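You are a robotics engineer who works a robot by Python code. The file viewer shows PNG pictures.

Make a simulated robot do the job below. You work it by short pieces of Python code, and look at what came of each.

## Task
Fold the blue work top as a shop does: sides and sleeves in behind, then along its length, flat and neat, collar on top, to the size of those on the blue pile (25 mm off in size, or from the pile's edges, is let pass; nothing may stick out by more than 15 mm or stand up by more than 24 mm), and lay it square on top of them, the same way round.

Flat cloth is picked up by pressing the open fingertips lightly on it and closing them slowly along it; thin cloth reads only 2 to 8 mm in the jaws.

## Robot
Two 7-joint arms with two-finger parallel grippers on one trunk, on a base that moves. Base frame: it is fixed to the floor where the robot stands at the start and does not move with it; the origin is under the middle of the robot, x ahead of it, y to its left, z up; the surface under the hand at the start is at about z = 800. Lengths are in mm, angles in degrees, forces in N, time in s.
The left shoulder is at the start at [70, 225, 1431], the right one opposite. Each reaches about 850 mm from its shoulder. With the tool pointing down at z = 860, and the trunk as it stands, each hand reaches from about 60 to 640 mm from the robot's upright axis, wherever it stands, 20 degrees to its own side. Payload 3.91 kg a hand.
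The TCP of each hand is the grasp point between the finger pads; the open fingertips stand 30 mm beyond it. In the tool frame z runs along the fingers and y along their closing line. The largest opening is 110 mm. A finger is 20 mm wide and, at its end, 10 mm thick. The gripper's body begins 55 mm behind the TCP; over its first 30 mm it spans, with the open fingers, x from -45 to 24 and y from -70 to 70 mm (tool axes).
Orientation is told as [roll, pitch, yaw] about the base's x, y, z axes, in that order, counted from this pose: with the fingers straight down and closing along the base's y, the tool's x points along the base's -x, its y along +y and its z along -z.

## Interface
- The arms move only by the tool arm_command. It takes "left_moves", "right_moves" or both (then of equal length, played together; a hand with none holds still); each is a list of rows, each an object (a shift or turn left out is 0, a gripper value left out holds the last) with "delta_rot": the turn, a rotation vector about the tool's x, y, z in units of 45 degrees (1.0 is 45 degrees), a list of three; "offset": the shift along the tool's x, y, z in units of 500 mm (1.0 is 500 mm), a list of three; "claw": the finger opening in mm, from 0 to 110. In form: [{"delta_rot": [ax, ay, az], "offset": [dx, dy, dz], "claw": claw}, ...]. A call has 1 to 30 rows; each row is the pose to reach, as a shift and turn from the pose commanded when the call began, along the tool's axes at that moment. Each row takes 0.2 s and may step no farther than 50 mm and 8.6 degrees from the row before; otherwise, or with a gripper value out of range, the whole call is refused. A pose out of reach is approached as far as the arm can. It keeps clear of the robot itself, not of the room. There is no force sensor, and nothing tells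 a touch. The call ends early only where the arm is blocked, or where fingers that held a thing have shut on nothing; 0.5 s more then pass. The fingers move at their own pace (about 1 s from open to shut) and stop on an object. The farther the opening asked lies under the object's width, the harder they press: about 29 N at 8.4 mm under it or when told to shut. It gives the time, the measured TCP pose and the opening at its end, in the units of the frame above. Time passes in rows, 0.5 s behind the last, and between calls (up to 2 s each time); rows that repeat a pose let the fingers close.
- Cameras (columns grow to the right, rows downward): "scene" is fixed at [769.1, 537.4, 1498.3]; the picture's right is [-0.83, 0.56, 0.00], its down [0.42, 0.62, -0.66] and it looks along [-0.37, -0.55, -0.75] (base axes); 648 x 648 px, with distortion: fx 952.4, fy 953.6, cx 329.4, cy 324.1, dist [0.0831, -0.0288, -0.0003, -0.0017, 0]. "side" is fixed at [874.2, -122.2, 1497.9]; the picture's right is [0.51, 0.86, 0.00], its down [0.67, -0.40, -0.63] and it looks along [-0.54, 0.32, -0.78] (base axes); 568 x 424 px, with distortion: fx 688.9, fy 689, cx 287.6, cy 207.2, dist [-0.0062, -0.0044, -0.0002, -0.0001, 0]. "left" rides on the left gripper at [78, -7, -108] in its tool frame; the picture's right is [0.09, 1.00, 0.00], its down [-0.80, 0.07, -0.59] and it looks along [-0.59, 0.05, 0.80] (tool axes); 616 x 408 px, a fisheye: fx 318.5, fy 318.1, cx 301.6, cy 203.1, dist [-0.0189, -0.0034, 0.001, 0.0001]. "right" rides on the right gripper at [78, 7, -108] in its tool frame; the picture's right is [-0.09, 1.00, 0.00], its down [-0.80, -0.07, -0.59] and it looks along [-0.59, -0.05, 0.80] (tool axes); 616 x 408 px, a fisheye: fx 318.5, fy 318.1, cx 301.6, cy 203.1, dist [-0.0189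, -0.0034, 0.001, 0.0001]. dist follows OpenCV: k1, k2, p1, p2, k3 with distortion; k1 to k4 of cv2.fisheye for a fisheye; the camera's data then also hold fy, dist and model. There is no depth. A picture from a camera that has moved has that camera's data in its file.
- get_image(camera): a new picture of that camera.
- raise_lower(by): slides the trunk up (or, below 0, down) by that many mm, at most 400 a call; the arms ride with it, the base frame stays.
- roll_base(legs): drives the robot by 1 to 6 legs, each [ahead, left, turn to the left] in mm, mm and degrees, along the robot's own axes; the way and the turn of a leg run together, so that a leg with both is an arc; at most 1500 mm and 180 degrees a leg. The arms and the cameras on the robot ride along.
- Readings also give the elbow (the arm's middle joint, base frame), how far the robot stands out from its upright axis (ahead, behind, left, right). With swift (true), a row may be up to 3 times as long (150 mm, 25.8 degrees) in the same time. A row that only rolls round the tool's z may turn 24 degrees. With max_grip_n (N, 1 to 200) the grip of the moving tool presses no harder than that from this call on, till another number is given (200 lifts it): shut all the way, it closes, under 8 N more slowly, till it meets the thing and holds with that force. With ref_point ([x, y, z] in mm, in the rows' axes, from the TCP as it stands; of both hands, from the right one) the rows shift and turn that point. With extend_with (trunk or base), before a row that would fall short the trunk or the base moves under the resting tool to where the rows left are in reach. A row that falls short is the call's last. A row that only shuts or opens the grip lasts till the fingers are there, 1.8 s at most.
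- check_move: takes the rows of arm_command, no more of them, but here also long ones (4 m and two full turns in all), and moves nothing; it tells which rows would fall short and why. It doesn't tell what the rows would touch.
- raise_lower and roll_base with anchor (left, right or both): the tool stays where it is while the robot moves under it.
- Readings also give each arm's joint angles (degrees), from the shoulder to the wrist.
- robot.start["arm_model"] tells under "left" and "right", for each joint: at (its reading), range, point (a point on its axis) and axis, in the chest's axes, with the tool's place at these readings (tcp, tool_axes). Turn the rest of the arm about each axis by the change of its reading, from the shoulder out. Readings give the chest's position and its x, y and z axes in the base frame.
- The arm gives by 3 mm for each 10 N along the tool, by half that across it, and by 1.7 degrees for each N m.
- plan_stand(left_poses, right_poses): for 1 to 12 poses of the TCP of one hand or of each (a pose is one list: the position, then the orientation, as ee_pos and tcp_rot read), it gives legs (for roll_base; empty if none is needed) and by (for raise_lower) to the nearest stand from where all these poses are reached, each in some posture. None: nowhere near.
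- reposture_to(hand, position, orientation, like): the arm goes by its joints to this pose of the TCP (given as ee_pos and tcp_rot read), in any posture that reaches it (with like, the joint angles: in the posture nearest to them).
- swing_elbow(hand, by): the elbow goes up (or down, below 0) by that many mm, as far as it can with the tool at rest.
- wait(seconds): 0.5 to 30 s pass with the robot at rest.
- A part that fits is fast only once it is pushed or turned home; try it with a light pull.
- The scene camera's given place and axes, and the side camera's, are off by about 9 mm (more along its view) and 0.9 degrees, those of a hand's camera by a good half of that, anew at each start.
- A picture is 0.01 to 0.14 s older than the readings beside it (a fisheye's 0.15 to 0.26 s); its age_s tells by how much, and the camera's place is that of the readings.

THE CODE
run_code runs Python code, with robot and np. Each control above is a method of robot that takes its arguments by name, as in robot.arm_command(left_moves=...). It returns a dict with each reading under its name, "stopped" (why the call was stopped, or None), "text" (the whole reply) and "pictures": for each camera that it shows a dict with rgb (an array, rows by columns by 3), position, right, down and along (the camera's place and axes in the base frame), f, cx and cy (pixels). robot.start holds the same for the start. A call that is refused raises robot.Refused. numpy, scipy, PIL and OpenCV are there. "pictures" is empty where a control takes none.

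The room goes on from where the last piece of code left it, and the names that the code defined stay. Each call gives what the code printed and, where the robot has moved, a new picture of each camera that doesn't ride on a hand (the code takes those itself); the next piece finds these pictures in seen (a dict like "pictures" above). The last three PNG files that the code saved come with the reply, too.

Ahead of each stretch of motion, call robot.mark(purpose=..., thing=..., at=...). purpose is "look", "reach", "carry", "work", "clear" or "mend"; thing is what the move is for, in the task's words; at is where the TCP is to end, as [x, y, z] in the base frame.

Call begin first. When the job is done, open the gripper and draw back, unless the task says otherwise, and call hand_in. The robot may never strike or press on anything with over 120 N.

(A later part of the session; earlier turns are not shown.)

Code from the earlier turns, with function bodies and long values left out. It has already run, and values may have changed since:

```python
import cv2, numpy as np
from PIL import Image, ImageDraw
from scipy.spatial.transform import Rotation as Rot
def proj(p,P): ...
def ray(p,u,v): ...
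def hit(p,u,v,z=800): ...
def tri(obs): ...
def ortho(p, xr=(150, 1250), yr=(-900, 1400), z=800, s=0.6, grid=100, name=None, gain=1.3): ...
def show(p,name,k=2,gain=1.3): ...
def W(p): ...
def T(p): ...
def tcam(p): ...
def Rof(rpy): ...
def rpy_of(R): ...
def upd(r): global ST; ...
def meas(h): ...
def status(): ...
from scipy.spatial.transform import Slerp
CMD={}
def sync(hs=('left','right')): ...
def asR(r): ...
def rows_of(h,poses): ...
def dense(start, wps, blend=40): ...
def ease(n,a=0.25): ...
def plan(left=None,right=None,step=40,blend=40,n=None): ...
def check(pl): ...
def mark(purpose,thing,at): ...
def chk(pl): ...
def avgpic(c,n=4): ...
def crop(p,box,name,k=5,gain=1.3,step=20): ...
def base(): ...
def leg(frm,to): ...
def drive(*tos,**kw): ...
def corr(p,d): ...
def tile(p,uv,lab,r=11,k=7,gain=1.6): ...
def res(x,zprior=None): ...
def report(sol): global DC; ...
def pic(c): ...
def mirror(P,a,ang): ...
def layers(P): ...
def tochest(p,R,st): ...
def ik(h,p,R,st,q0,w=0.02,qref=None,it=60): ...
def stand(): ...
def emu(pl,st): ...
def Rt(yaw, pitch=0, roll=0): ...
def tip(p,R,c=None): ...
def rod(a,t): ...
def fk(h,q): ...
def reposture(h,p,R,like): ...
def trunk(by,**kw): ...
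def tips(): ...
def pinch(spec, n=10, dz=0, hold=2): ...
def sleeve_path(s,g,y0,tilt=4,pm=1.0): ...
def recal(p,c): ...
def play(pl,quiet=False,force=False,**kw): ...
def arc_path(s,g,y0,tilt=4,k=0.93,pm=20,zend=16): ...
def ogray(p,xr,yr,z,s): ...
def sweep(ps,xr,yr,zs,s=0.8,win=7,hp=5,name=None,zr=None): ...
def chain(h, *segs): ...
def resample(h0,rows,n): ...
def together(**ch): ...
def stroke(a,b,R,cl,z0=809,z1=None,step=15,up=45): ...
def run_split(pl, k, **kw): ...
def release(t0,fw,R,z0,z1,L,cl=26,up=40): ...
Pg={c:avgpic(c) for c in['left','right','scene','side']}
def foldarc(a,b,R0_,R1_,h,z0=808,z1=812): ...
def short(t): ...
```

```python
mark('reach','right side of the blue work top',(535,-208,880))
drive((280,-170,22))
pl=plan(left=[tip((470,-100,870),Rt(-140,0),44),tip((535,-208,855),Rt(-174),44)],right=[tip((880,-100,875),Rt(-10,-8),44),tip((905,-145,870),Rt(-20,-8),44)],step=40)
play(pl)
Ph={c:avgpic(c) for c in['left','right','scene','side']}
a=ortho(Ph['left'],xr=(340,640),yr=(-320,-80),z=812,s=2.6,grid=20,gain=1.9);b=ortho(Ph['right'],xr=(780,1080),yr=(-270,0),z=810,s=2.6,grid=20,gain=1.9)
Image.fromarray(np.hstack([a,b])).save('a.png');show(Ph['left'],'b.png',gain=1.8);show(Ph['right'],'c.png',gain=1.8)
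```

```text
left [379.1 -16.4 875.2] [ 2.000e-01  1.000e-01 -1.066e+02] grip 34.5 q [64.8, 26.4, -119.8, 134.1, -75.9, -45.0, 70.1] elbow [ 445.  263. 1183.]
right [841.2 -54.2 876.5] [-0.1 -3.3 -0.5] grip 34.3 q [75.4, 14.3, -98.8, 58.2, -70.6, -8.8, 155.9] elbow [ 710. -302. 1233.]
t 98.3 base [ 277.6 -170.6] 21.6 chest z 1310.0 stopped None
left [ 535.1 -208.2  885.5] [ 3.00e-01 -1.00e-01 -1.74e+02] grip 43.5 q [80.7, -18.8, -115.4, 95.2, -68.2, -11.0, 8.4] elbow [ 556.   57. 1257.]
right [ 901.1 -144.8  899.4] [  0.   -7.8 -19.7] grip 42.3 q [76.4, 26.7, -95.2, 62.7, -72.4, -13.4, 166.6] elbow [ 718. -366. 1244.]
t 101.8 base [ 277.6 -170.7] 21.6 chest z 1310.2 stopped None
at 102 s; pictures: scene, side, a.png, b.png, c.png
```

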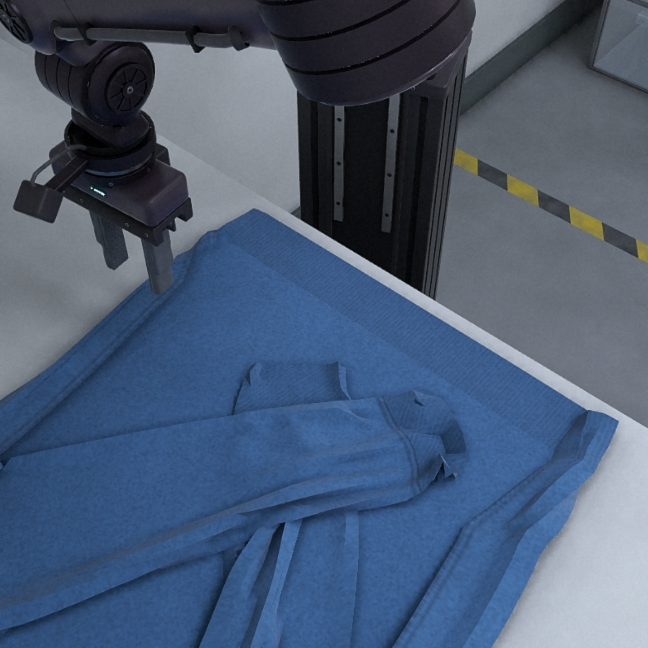

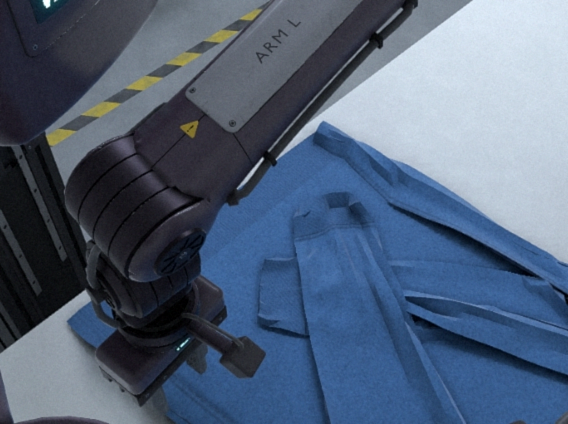

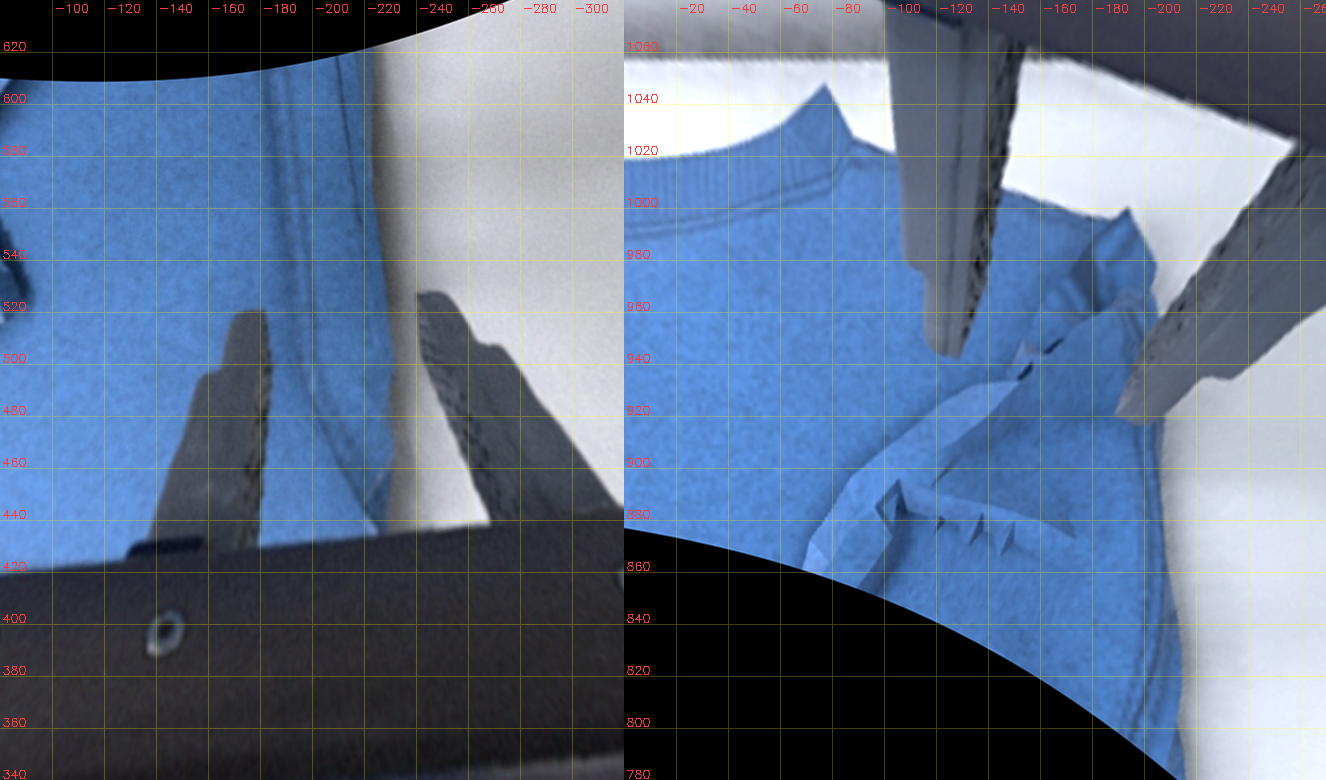

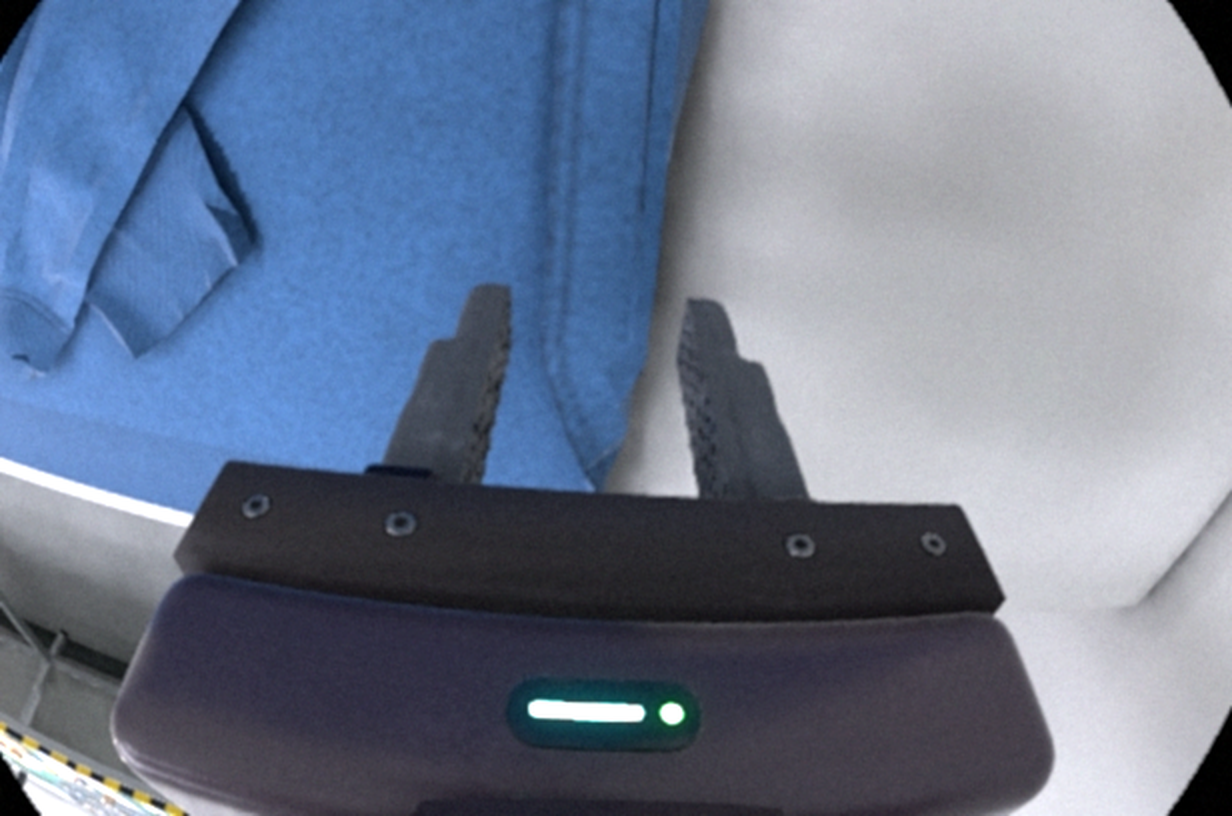

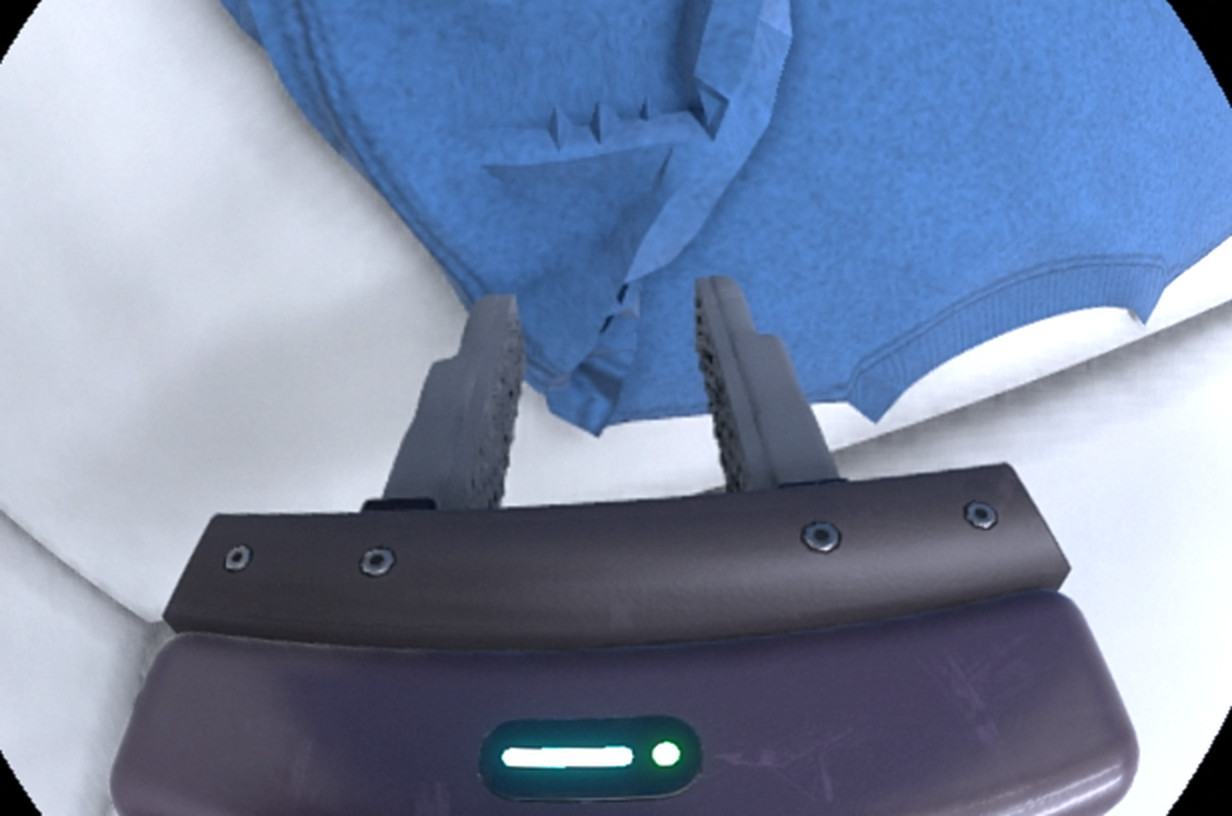

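```python
Z,Q=sweep([Ph['left'],Pg['scene']],(420,620),(-260,-140),np.arange(798,840,1.0),win=4,hp=5,s=1.5,name='t1.png')
print(np.round(Z[[int((620-u)*1.5) for u in(580,560,540,520,500)]][:,[int((-140-v)*1.5) for v in range(-180,-236,-5)]]-800))
Z,Q=sweep([Ph['right'],Pg['right']],(840,1010),(-230,-60),np.arange(798,840,1.0),win=4,hp=5,s=1.5,name='t2.png')
print(np.round(Z[[int((1010-u)*1.5) for u in(930,920,910,900,890)]][:,[int((-60-v)*1.5) for v in range(-90,-210,-10)]]-800))
ims=[np.hstack([ortho(p,xr=(420,620),yr=(-260,-150),z=z,s=2,grid=20,gain=1.9) for p in(Ph['left'],Pg['scene'])]) for z in(812,818,824)]
Image.fromarray(np.hstack(ims)).save('a.png')
```

```text
[[17. 18. 18. 20. 21. 22. 22. 22.  8.  1. -2. -2.]
 [18. 19. 19. 21. 22. 23. 22. 22. 22. 11. -2. -2.]
 [ 6. 19. 19. 21. 23. 23. 11. 22. 23. 12. -2. -2.]
 [36. 35. 35. 22. 11. 11. 24. 26. 28. 13.  8. -2.]
 [-2. 39.  7. 21. 22. 23. 23. 21. 18. 17. 17. -2.]]
[[35.  2.  4.  7. 13. 10. 26. 31. -1. 17. 21.  0.]
 [ 7.  4. 17. 28. 20. 20. 10. 31.  2. 23. 28. 29.]
 [17. 22. 23. 33. 27.  7. 37.  4. 37. 33. 14. 13.]
 [21. 35. 22. 23. 28. 16.  3.  9.  5.  8. 14. 13.]
 [19. 23. 17. 28. 32. 11. 11. 11. 10.  9. 17. 15.]]
at 102 s; pictures: t1.png, t2.png, a.png
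```

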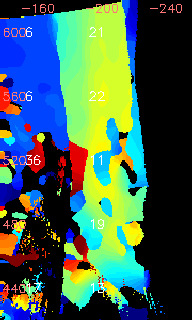

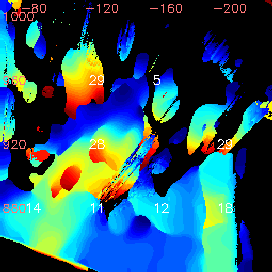

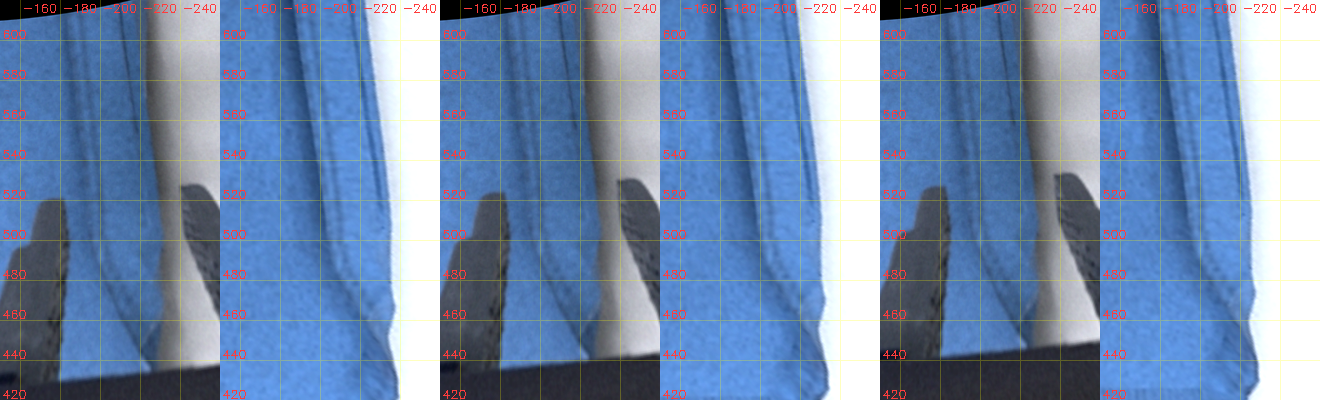

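```python
sync()
RB=Rt(-176,0,40);RA=Rt(-21,-7)
cl=chain('left',('go',[tip((532,-180,845),Rt(-176,0,30),30),tip((532,-183,821),RB,26)],30,10),('rows',[tip((532,v,820),RB,26) for v in(-192,-201,-210,-218)]))
cr=chain('right',('go',[tip((921,-135,845),RA,44),tip((921,-135,822),RA,44)],30,10),('rows',[tip((921,-135,z),RA,44) for z in(815,809,806,805)]))
pl=together(left=cl,right=cr);print(len(pl['left']),short(chk(pl)))
ext={'left':pl['left']+[tip((532,-130,890),RB),tip((532,-33,824),RB),tip((532,20,840),RB)],'right':pl['right']+[tip((913,-84,880),Rt(-12,-8)),tip((913,-12,812),Rt(-5,-9)),tip((915,40,807),Rt(0,-10))]}
print(short(chk(ext)))
```

```text
14 OK
right hand would fall short: row 17 (row 17: the arm is stretched
at 102 s; pictures: scene, side
```

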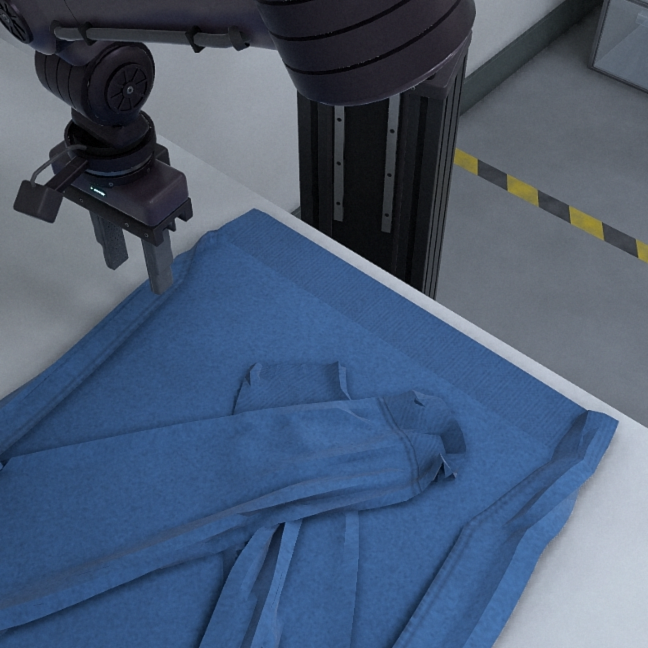

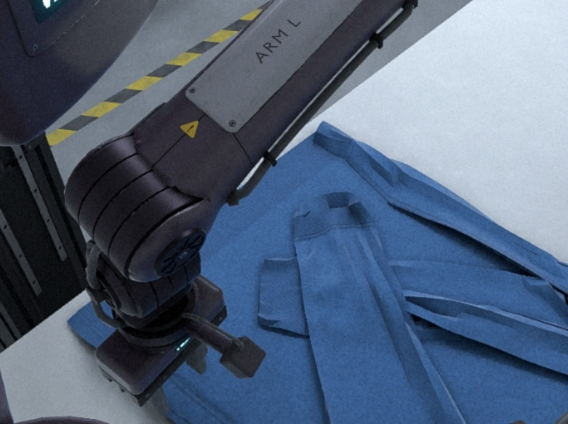

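```python
mark('reach','right side of the blue work top',pl['left'][-1][0])
play(pl,quiet=True);tips()
pp=pinch({'left':0,'right':-1},n=8,dz=0,hold=1)
pp['left']=[(CMD['left'][0],CMD['left'][1],c) for c in(26,26,26,26,20,13,0,0,0)]
pp['right']=[(p+[0,0,-0.8],R,c) for p,R,c in pp['right']]
mark('work','right side of the blue work top',(532,-14,847))
play(pp,quiet=True);tips()
show(pic('left'),'a.png',gain=1.8);show(pic('right'),'b.png',gain=1.8)
```

```text
left tip [ 531.7 -217.3  820. ] cmd err [-0.3  0.6  0. ] grip 26.5
right tip [ 921.8 -134.2  806.1] cmd err [0.8 0.9 1.1] grip 42.4
left tip [ 531.5 -217.   819.6] cmd err [-0.5  0.8 -0.3] grip 1.9
right tip [ 914.6 -151.9  805.7] cmd err [0.6 1.3 1.5] grip 3.3
at 108 s; pictures: scene, side, a.png, b.png
```

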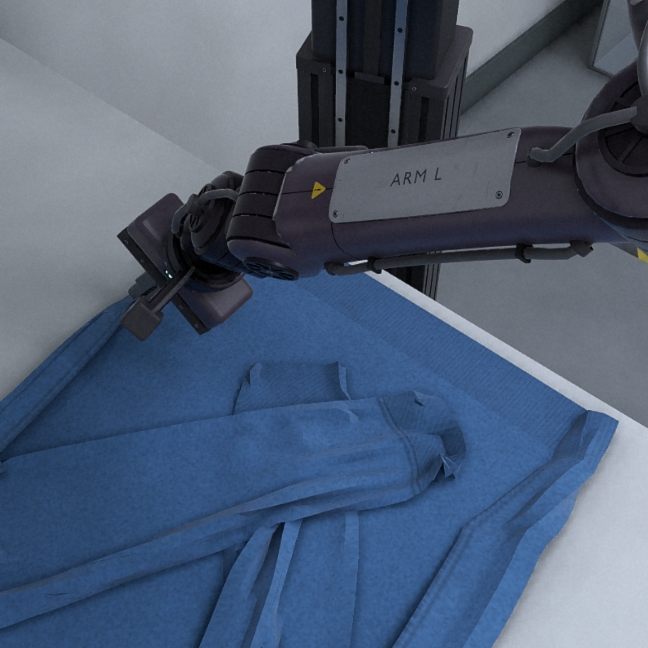

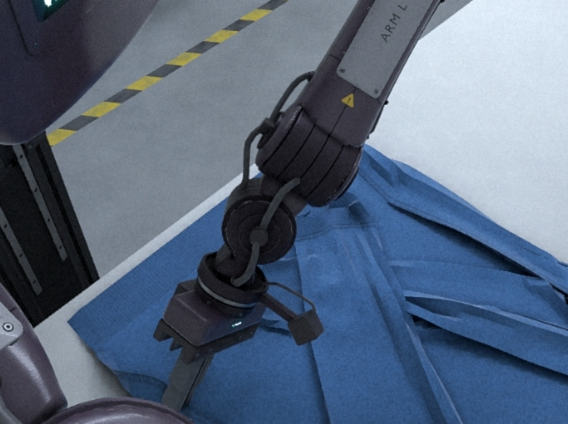

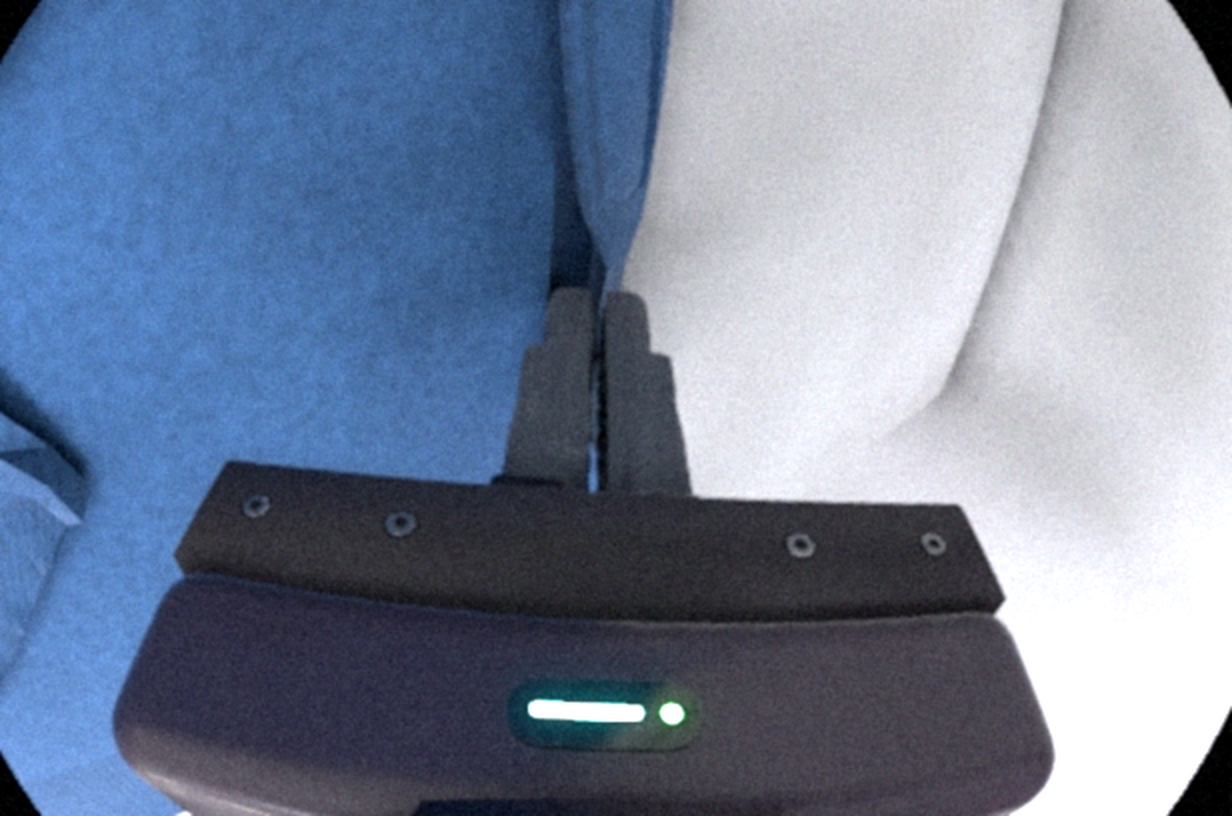

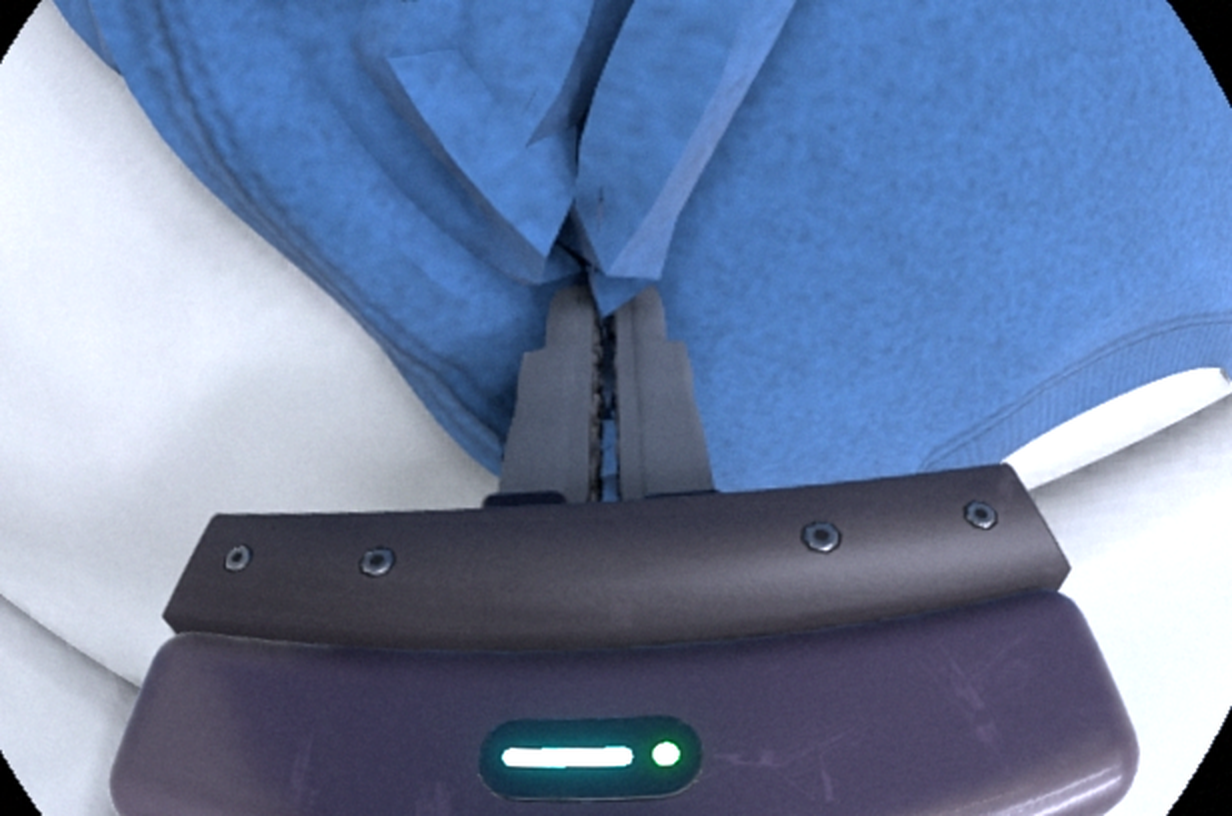

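```python
wl=[tip((531,-195,845),Rt(-176,0,30)),tip((529,-150,882),Rt(-178,0,25)),tip((529,-110,885),Rt(-179,0,32)),tip((529,-65,858),Rt(-180,0,42)),tip((529,-40,830),Rt(-180,0,46))]
wr=[tip((915,-135,828),Rt(-19,-7)),tip((916,-100,866),Rt(-15,-7)),tip((916,-72,872),Rt(-12,-8)),tip((916,-38,845),Rt(-8,-9)),tip((916,-16,820),Rt(-5,-9))]
pl=plan(left=wl,right=wr,step=20,blend=15);print(len(pl['left']))
play(pl,quiet=True);tips()
Pi={c:avgpic(c) for c in['left','right','scene','side']}
show(Pi['left'],'a.png',gain=1.8);show(Pi['right'],'b.png',gain=1.8)
a=ortho(Pi['scene'],xr=(330,830),yr=(-260,150),z=810,s=1.6,grid=50,gain=1.9);b=ortho(Pi['side'],xr=(330,830),yr=(-260,150),z=810,s=1.6,grid=50,gain=1.7)
Image.fromarray(np.hstack([a,b])).save('c.png')
```

```text
16
left tip [529.3 -38.5 830.8] cmd err [0.2 1.4 1. ] grip 1.9
right tip [918.5 -12.4 819.5] cmd err [ 2.3  3.7 -0.5] grip 3.3
at 113 s; pictures: scene, side, a.png, b.png, c.png
```

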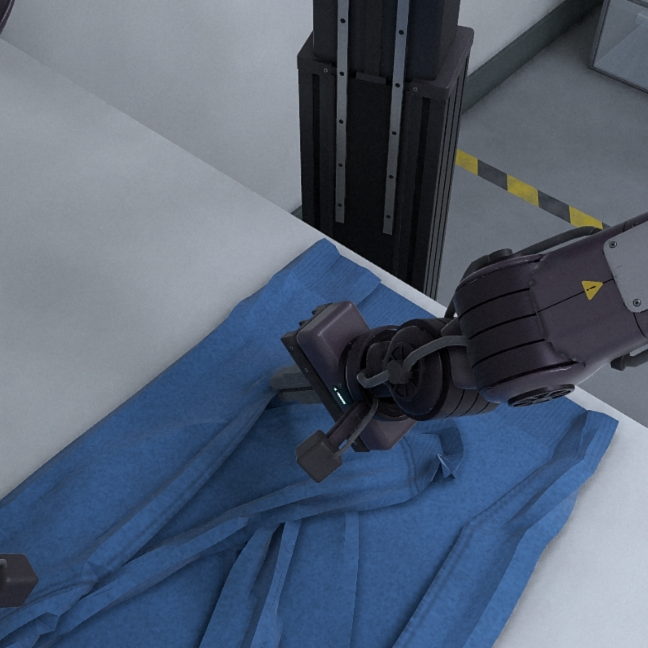

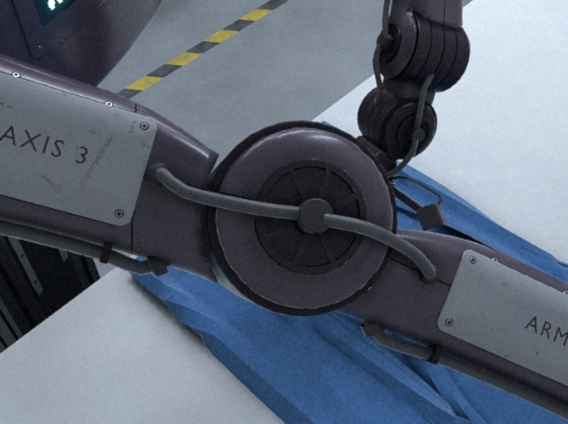

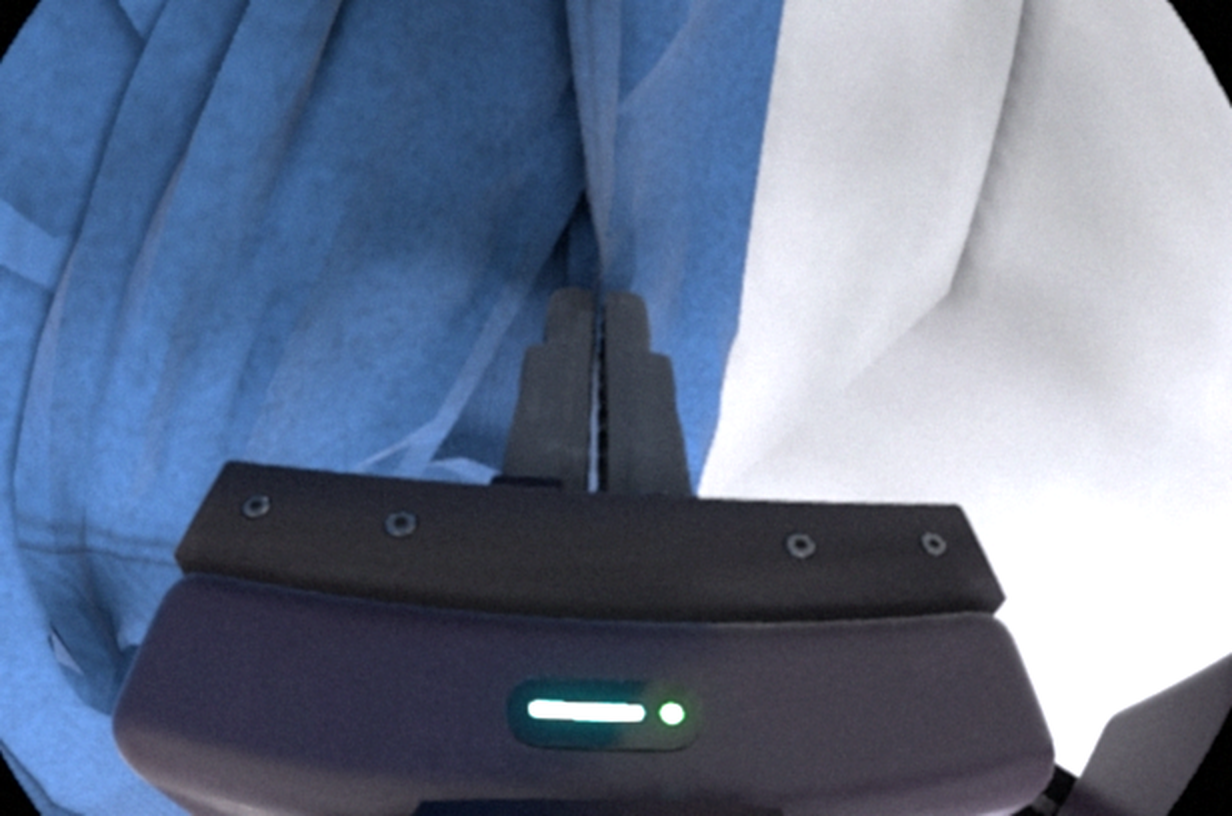

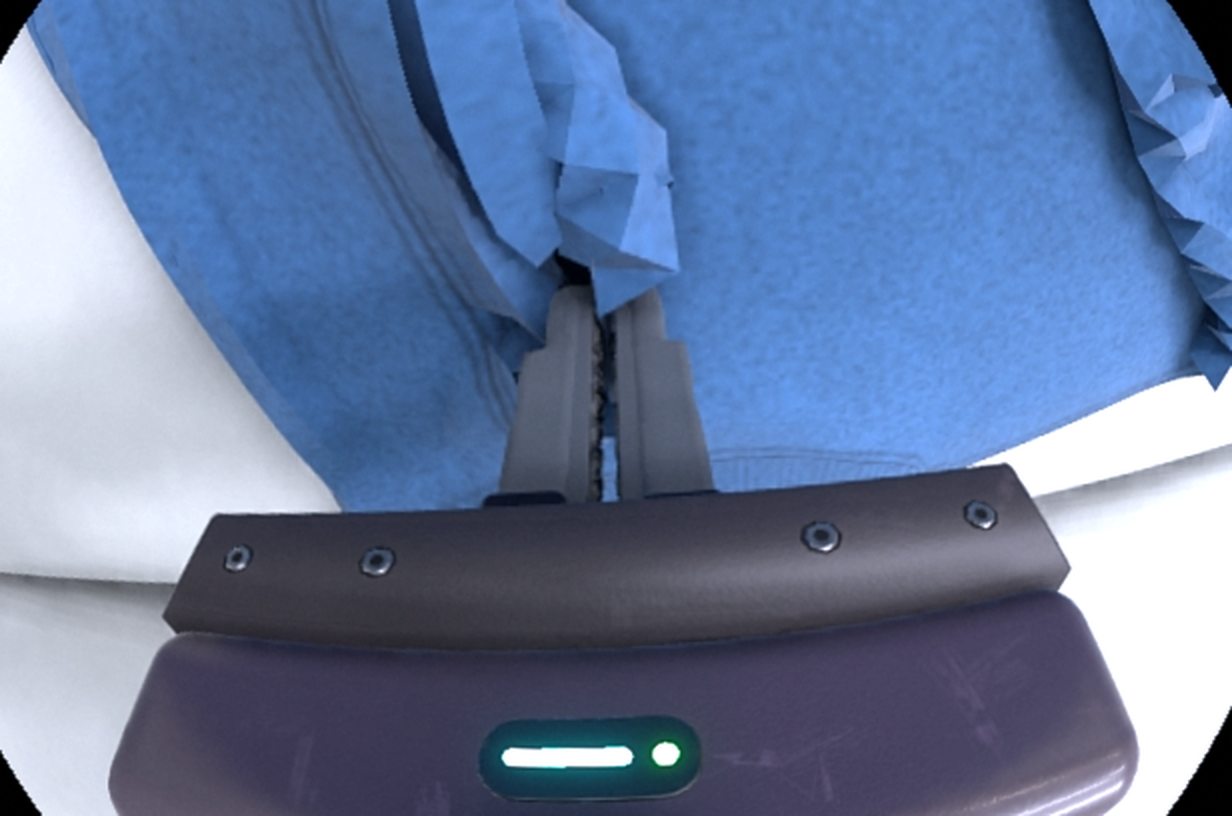

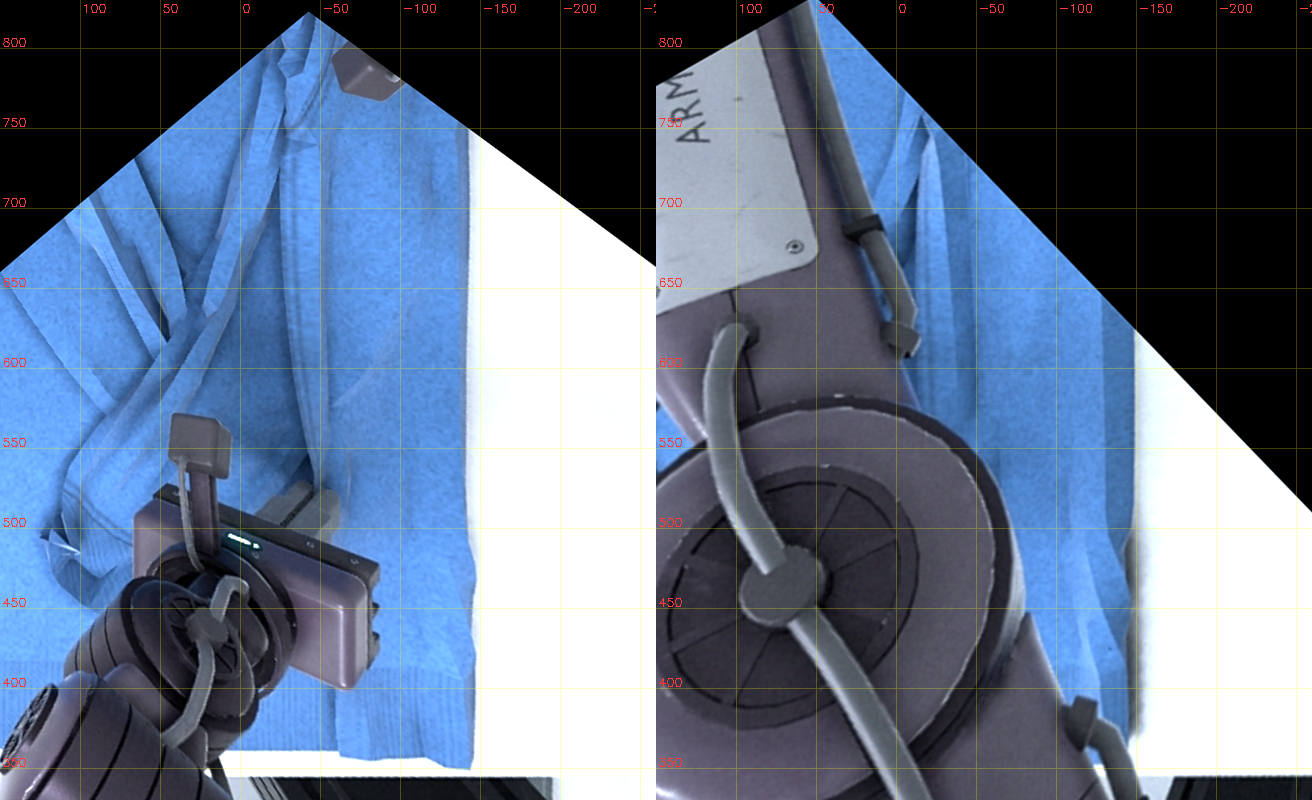

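```python
def edge_v(p,us,z,v0,v1):
    out=[]
    for u in us:
        vs=np.arange(v0,v1,0.5*np.sign(v1-v0));uv=proj(p,np.c_[np.full(len(vs),u),vs,np.full(len(vs),z)]).astype(np.float32)
        c=cv2.remap(p['rgb'],uv[None,:,0],uv[None,:,1],cv2.INTER_LINEAR)[0].astype(float)
        b=(c[:,2]+1)/(c[:,0]+1)>1.4;i=np.argmax(b);out.append(float(vs[i]) if b.any() and i>0 and c[i-1].sum()>60 else np.nan)
    return out
for z in(806,812):
    print(z,'right',edge_v(Pi['right'],[840,880,920,960,990],z,-200,-60))
    print(z,'side',edge_v(Pi['side'],[400,450,500,550,600],z,-190,-60))
    print(z,'scene',edge_v(Pi['scene'],[380,450,500,550,600,700],z,-190,-60))
ortho(Pi['right'],xr=(780,1080),yr=(-220,280),z=810,s=2.4,grid=50,gain=1.9,name='a.png')
```

```text
806 right [-138.0, -138.5, -136.5, -135.5, -133.0]
806 side [-145.0, -146.0, -145.5, -147.5, -147.5]
806 scene [-149.0, -147.5, -144.5, -143.0, -143.5, -145.5]
812 right [-132.0, -132.0, -130.5, -128.5, -128.0]
812 side [-146.5, -147.0, -147.0, -149.5, -149.5]
812 scene [-144.5, -143.0, -140.5, -139.0, -139.5, -141.5]
at 113 s; pictures: a.png
```

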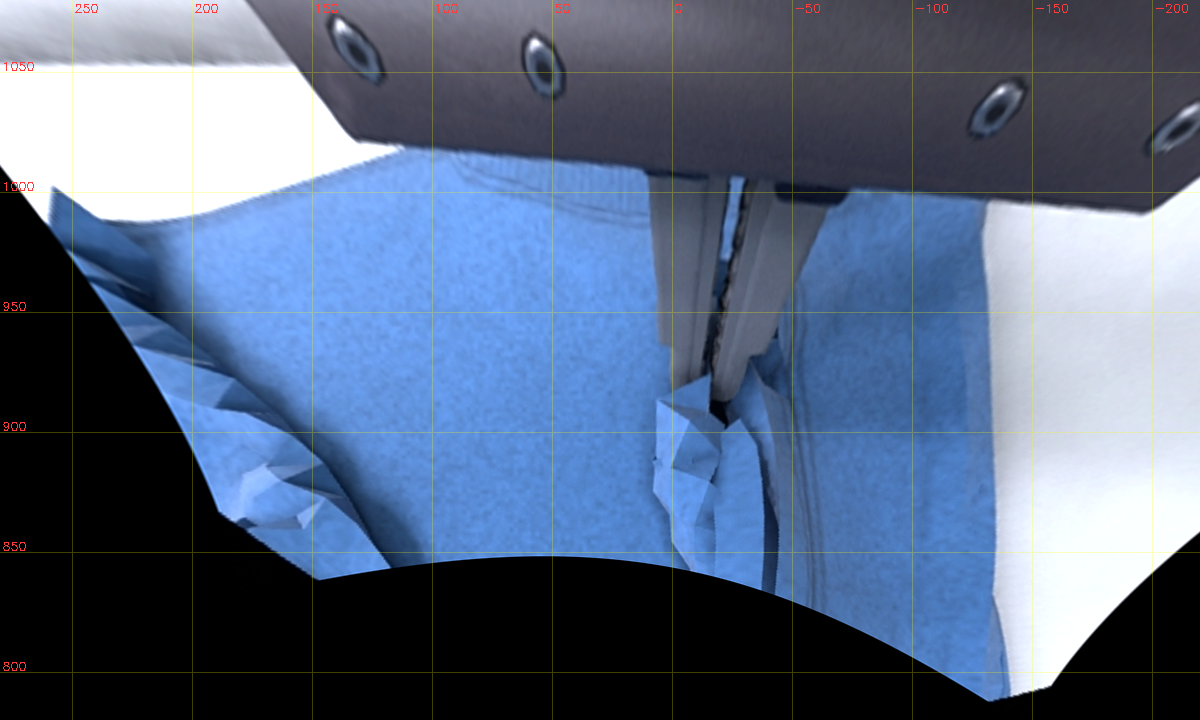

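```python
RB=Rt(-180,0,48);RA=Rt(-5,-9)
cl=chain('left',('rows',[tip((529,-31,829),Rt(-180,0,47),0),tip((529,-21,827),RB,0),tip((529,-20,827),RB,14),tip((529,-16,829),RB,18),tip((529,0,838),RB,20),tip((529,22,856),RB,24)]),('go',[tip((525,40,885),Rt(-180,0,40),30)],25))
cr=chain('right',('rows',[tip((915,-16,816),RA,0),tip((915,-15,814),RA,0),tip((915,-15,814),RA,16),tip((915,-13,815),RA,32),tip((914,-10,824),RA,38),tip((910,-6,848),RA,40)]),('go',[tip((880,0,900),Rt(10,-9),44)],25))
pl=together(left=cl,right=cr)
mark('clear','right side of the blue work top',(525,62,905))
play(pl,quiet=True);tips()
Pj={c:avgpic(c) for c in['left','right','scene','side']}
show(Pj['left'],'a.png',gain=1.8);show(Pj['right'],'b.png',gain=1.8)
for z in(806,812):
    print(z,'side',edge_v(Pj['side'],[400,450,500,550,600],z,-190,-60))
    print(z,'scene',edge_v(Pj['scene'],[380,450,500,550,600,700],z,-190,-60))
```

```text
left tip [525.1  41.  886.1] cmd err [0.1 0.9 1.1] grip 28.9
right tip [880.6   1.4 900.3] cmd err [0.5 1.7 0.3] grip 45.2
806 side [-136.5, nan, nan, nan, nan]
806 scene [-139.5, -142.0, -146.5, -146.5, -146.5, -146.0]
812 side [-138.0, nan, nan, nan, nan]
812 scene [-135.5, -138.5, -142.0, -142.5, -142.5, -142.0]
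at 116 s; pictures: scene, side, a.png, b.png
```

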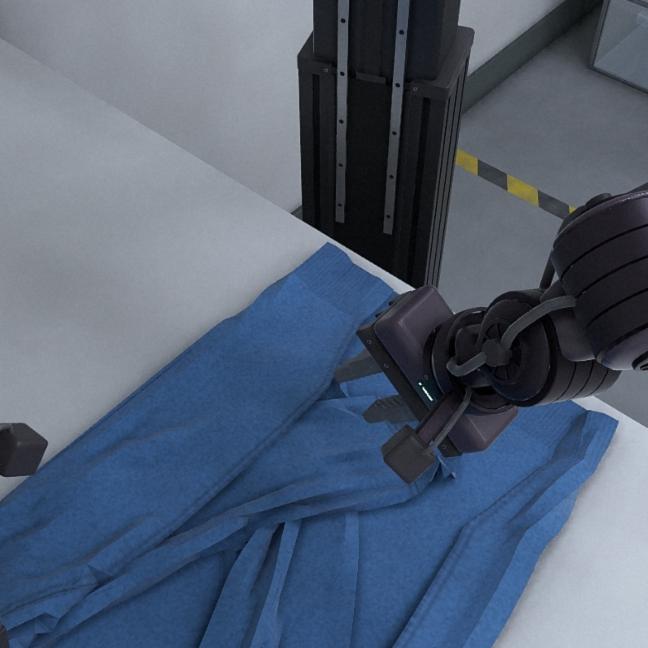

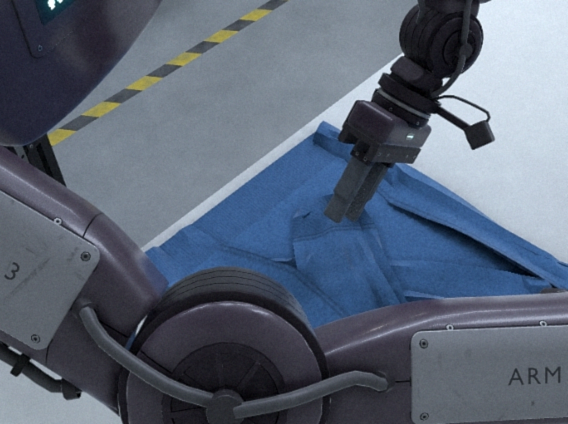

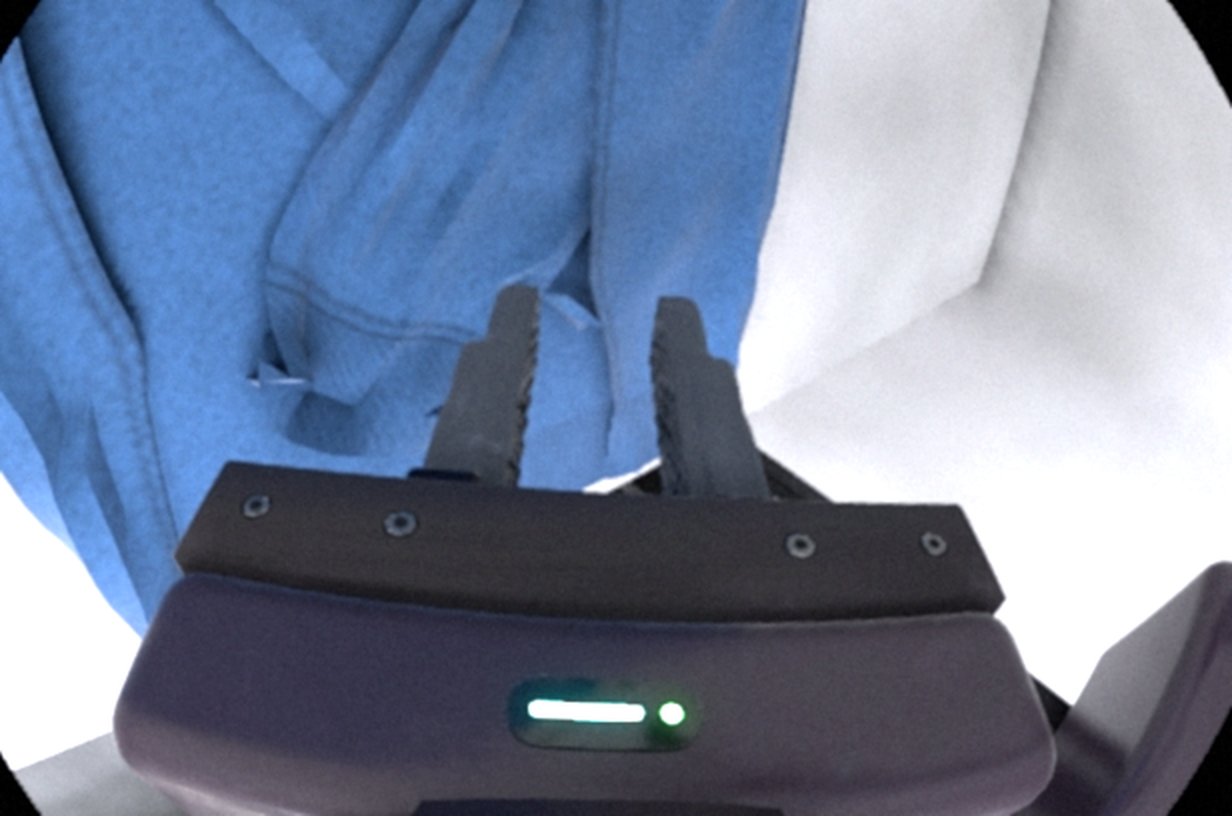

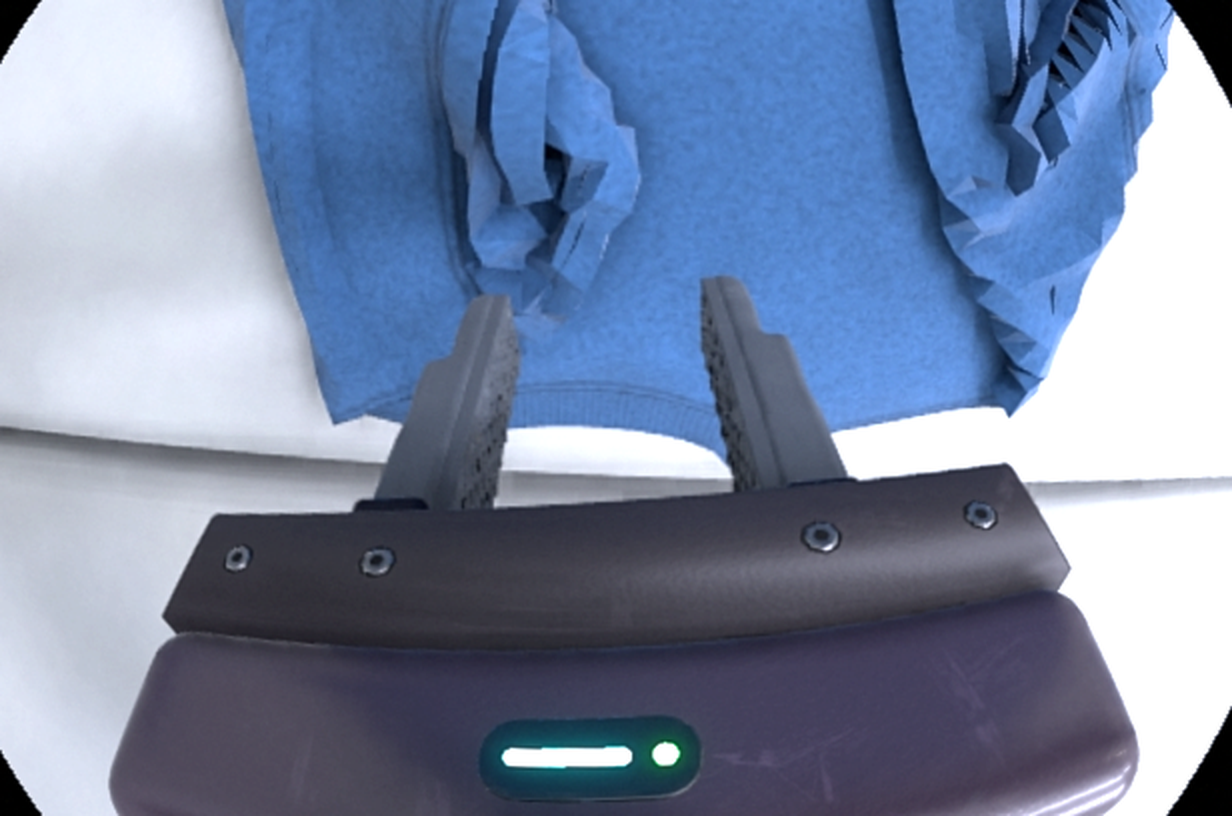

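```python
mark('reach','left side of the blue work top',(880,160,930))
drive((280,-10,22))
Pk={c:avgpic(c) for c in['left','right','scene','side']}
Z,Q=sweep([Pj['right'],Pk['right']],(760,1050),(-160,280),np.arange(796,850,1.0),win=4,hp=5,s=1.2,name='a.png')
show(Pk['right'],'b.png',gain=1.8)
ortho(Pk['right'],xr=(760,1080),yr=(-180,300),z=818,s=2.6,grid=20,gain=1.9,name='c.png')
```

```text
left [525.4 222.7 908.6] [  39.8    0.3 -179.6] grip 28.9 q [85.6, 59.4, -124.4, 116.4, -35.6, 16.3, -60.0] elbow [ 321.  518. 1283.]
right [877.1 166.6 929.8] [-0.3 -9.2 10.1] grip 45.2 q [63.4, 4.1, -53.3, 42.9, -81.1, -48.6, 124.8] elbow [ 684.  -96. 1183.]
t 118.4 base [280.2 -10.5] 21.8 chest z 1306.6 stopped None
at 118 s; pictures: scene, side, a.png, b.png, c.png
```

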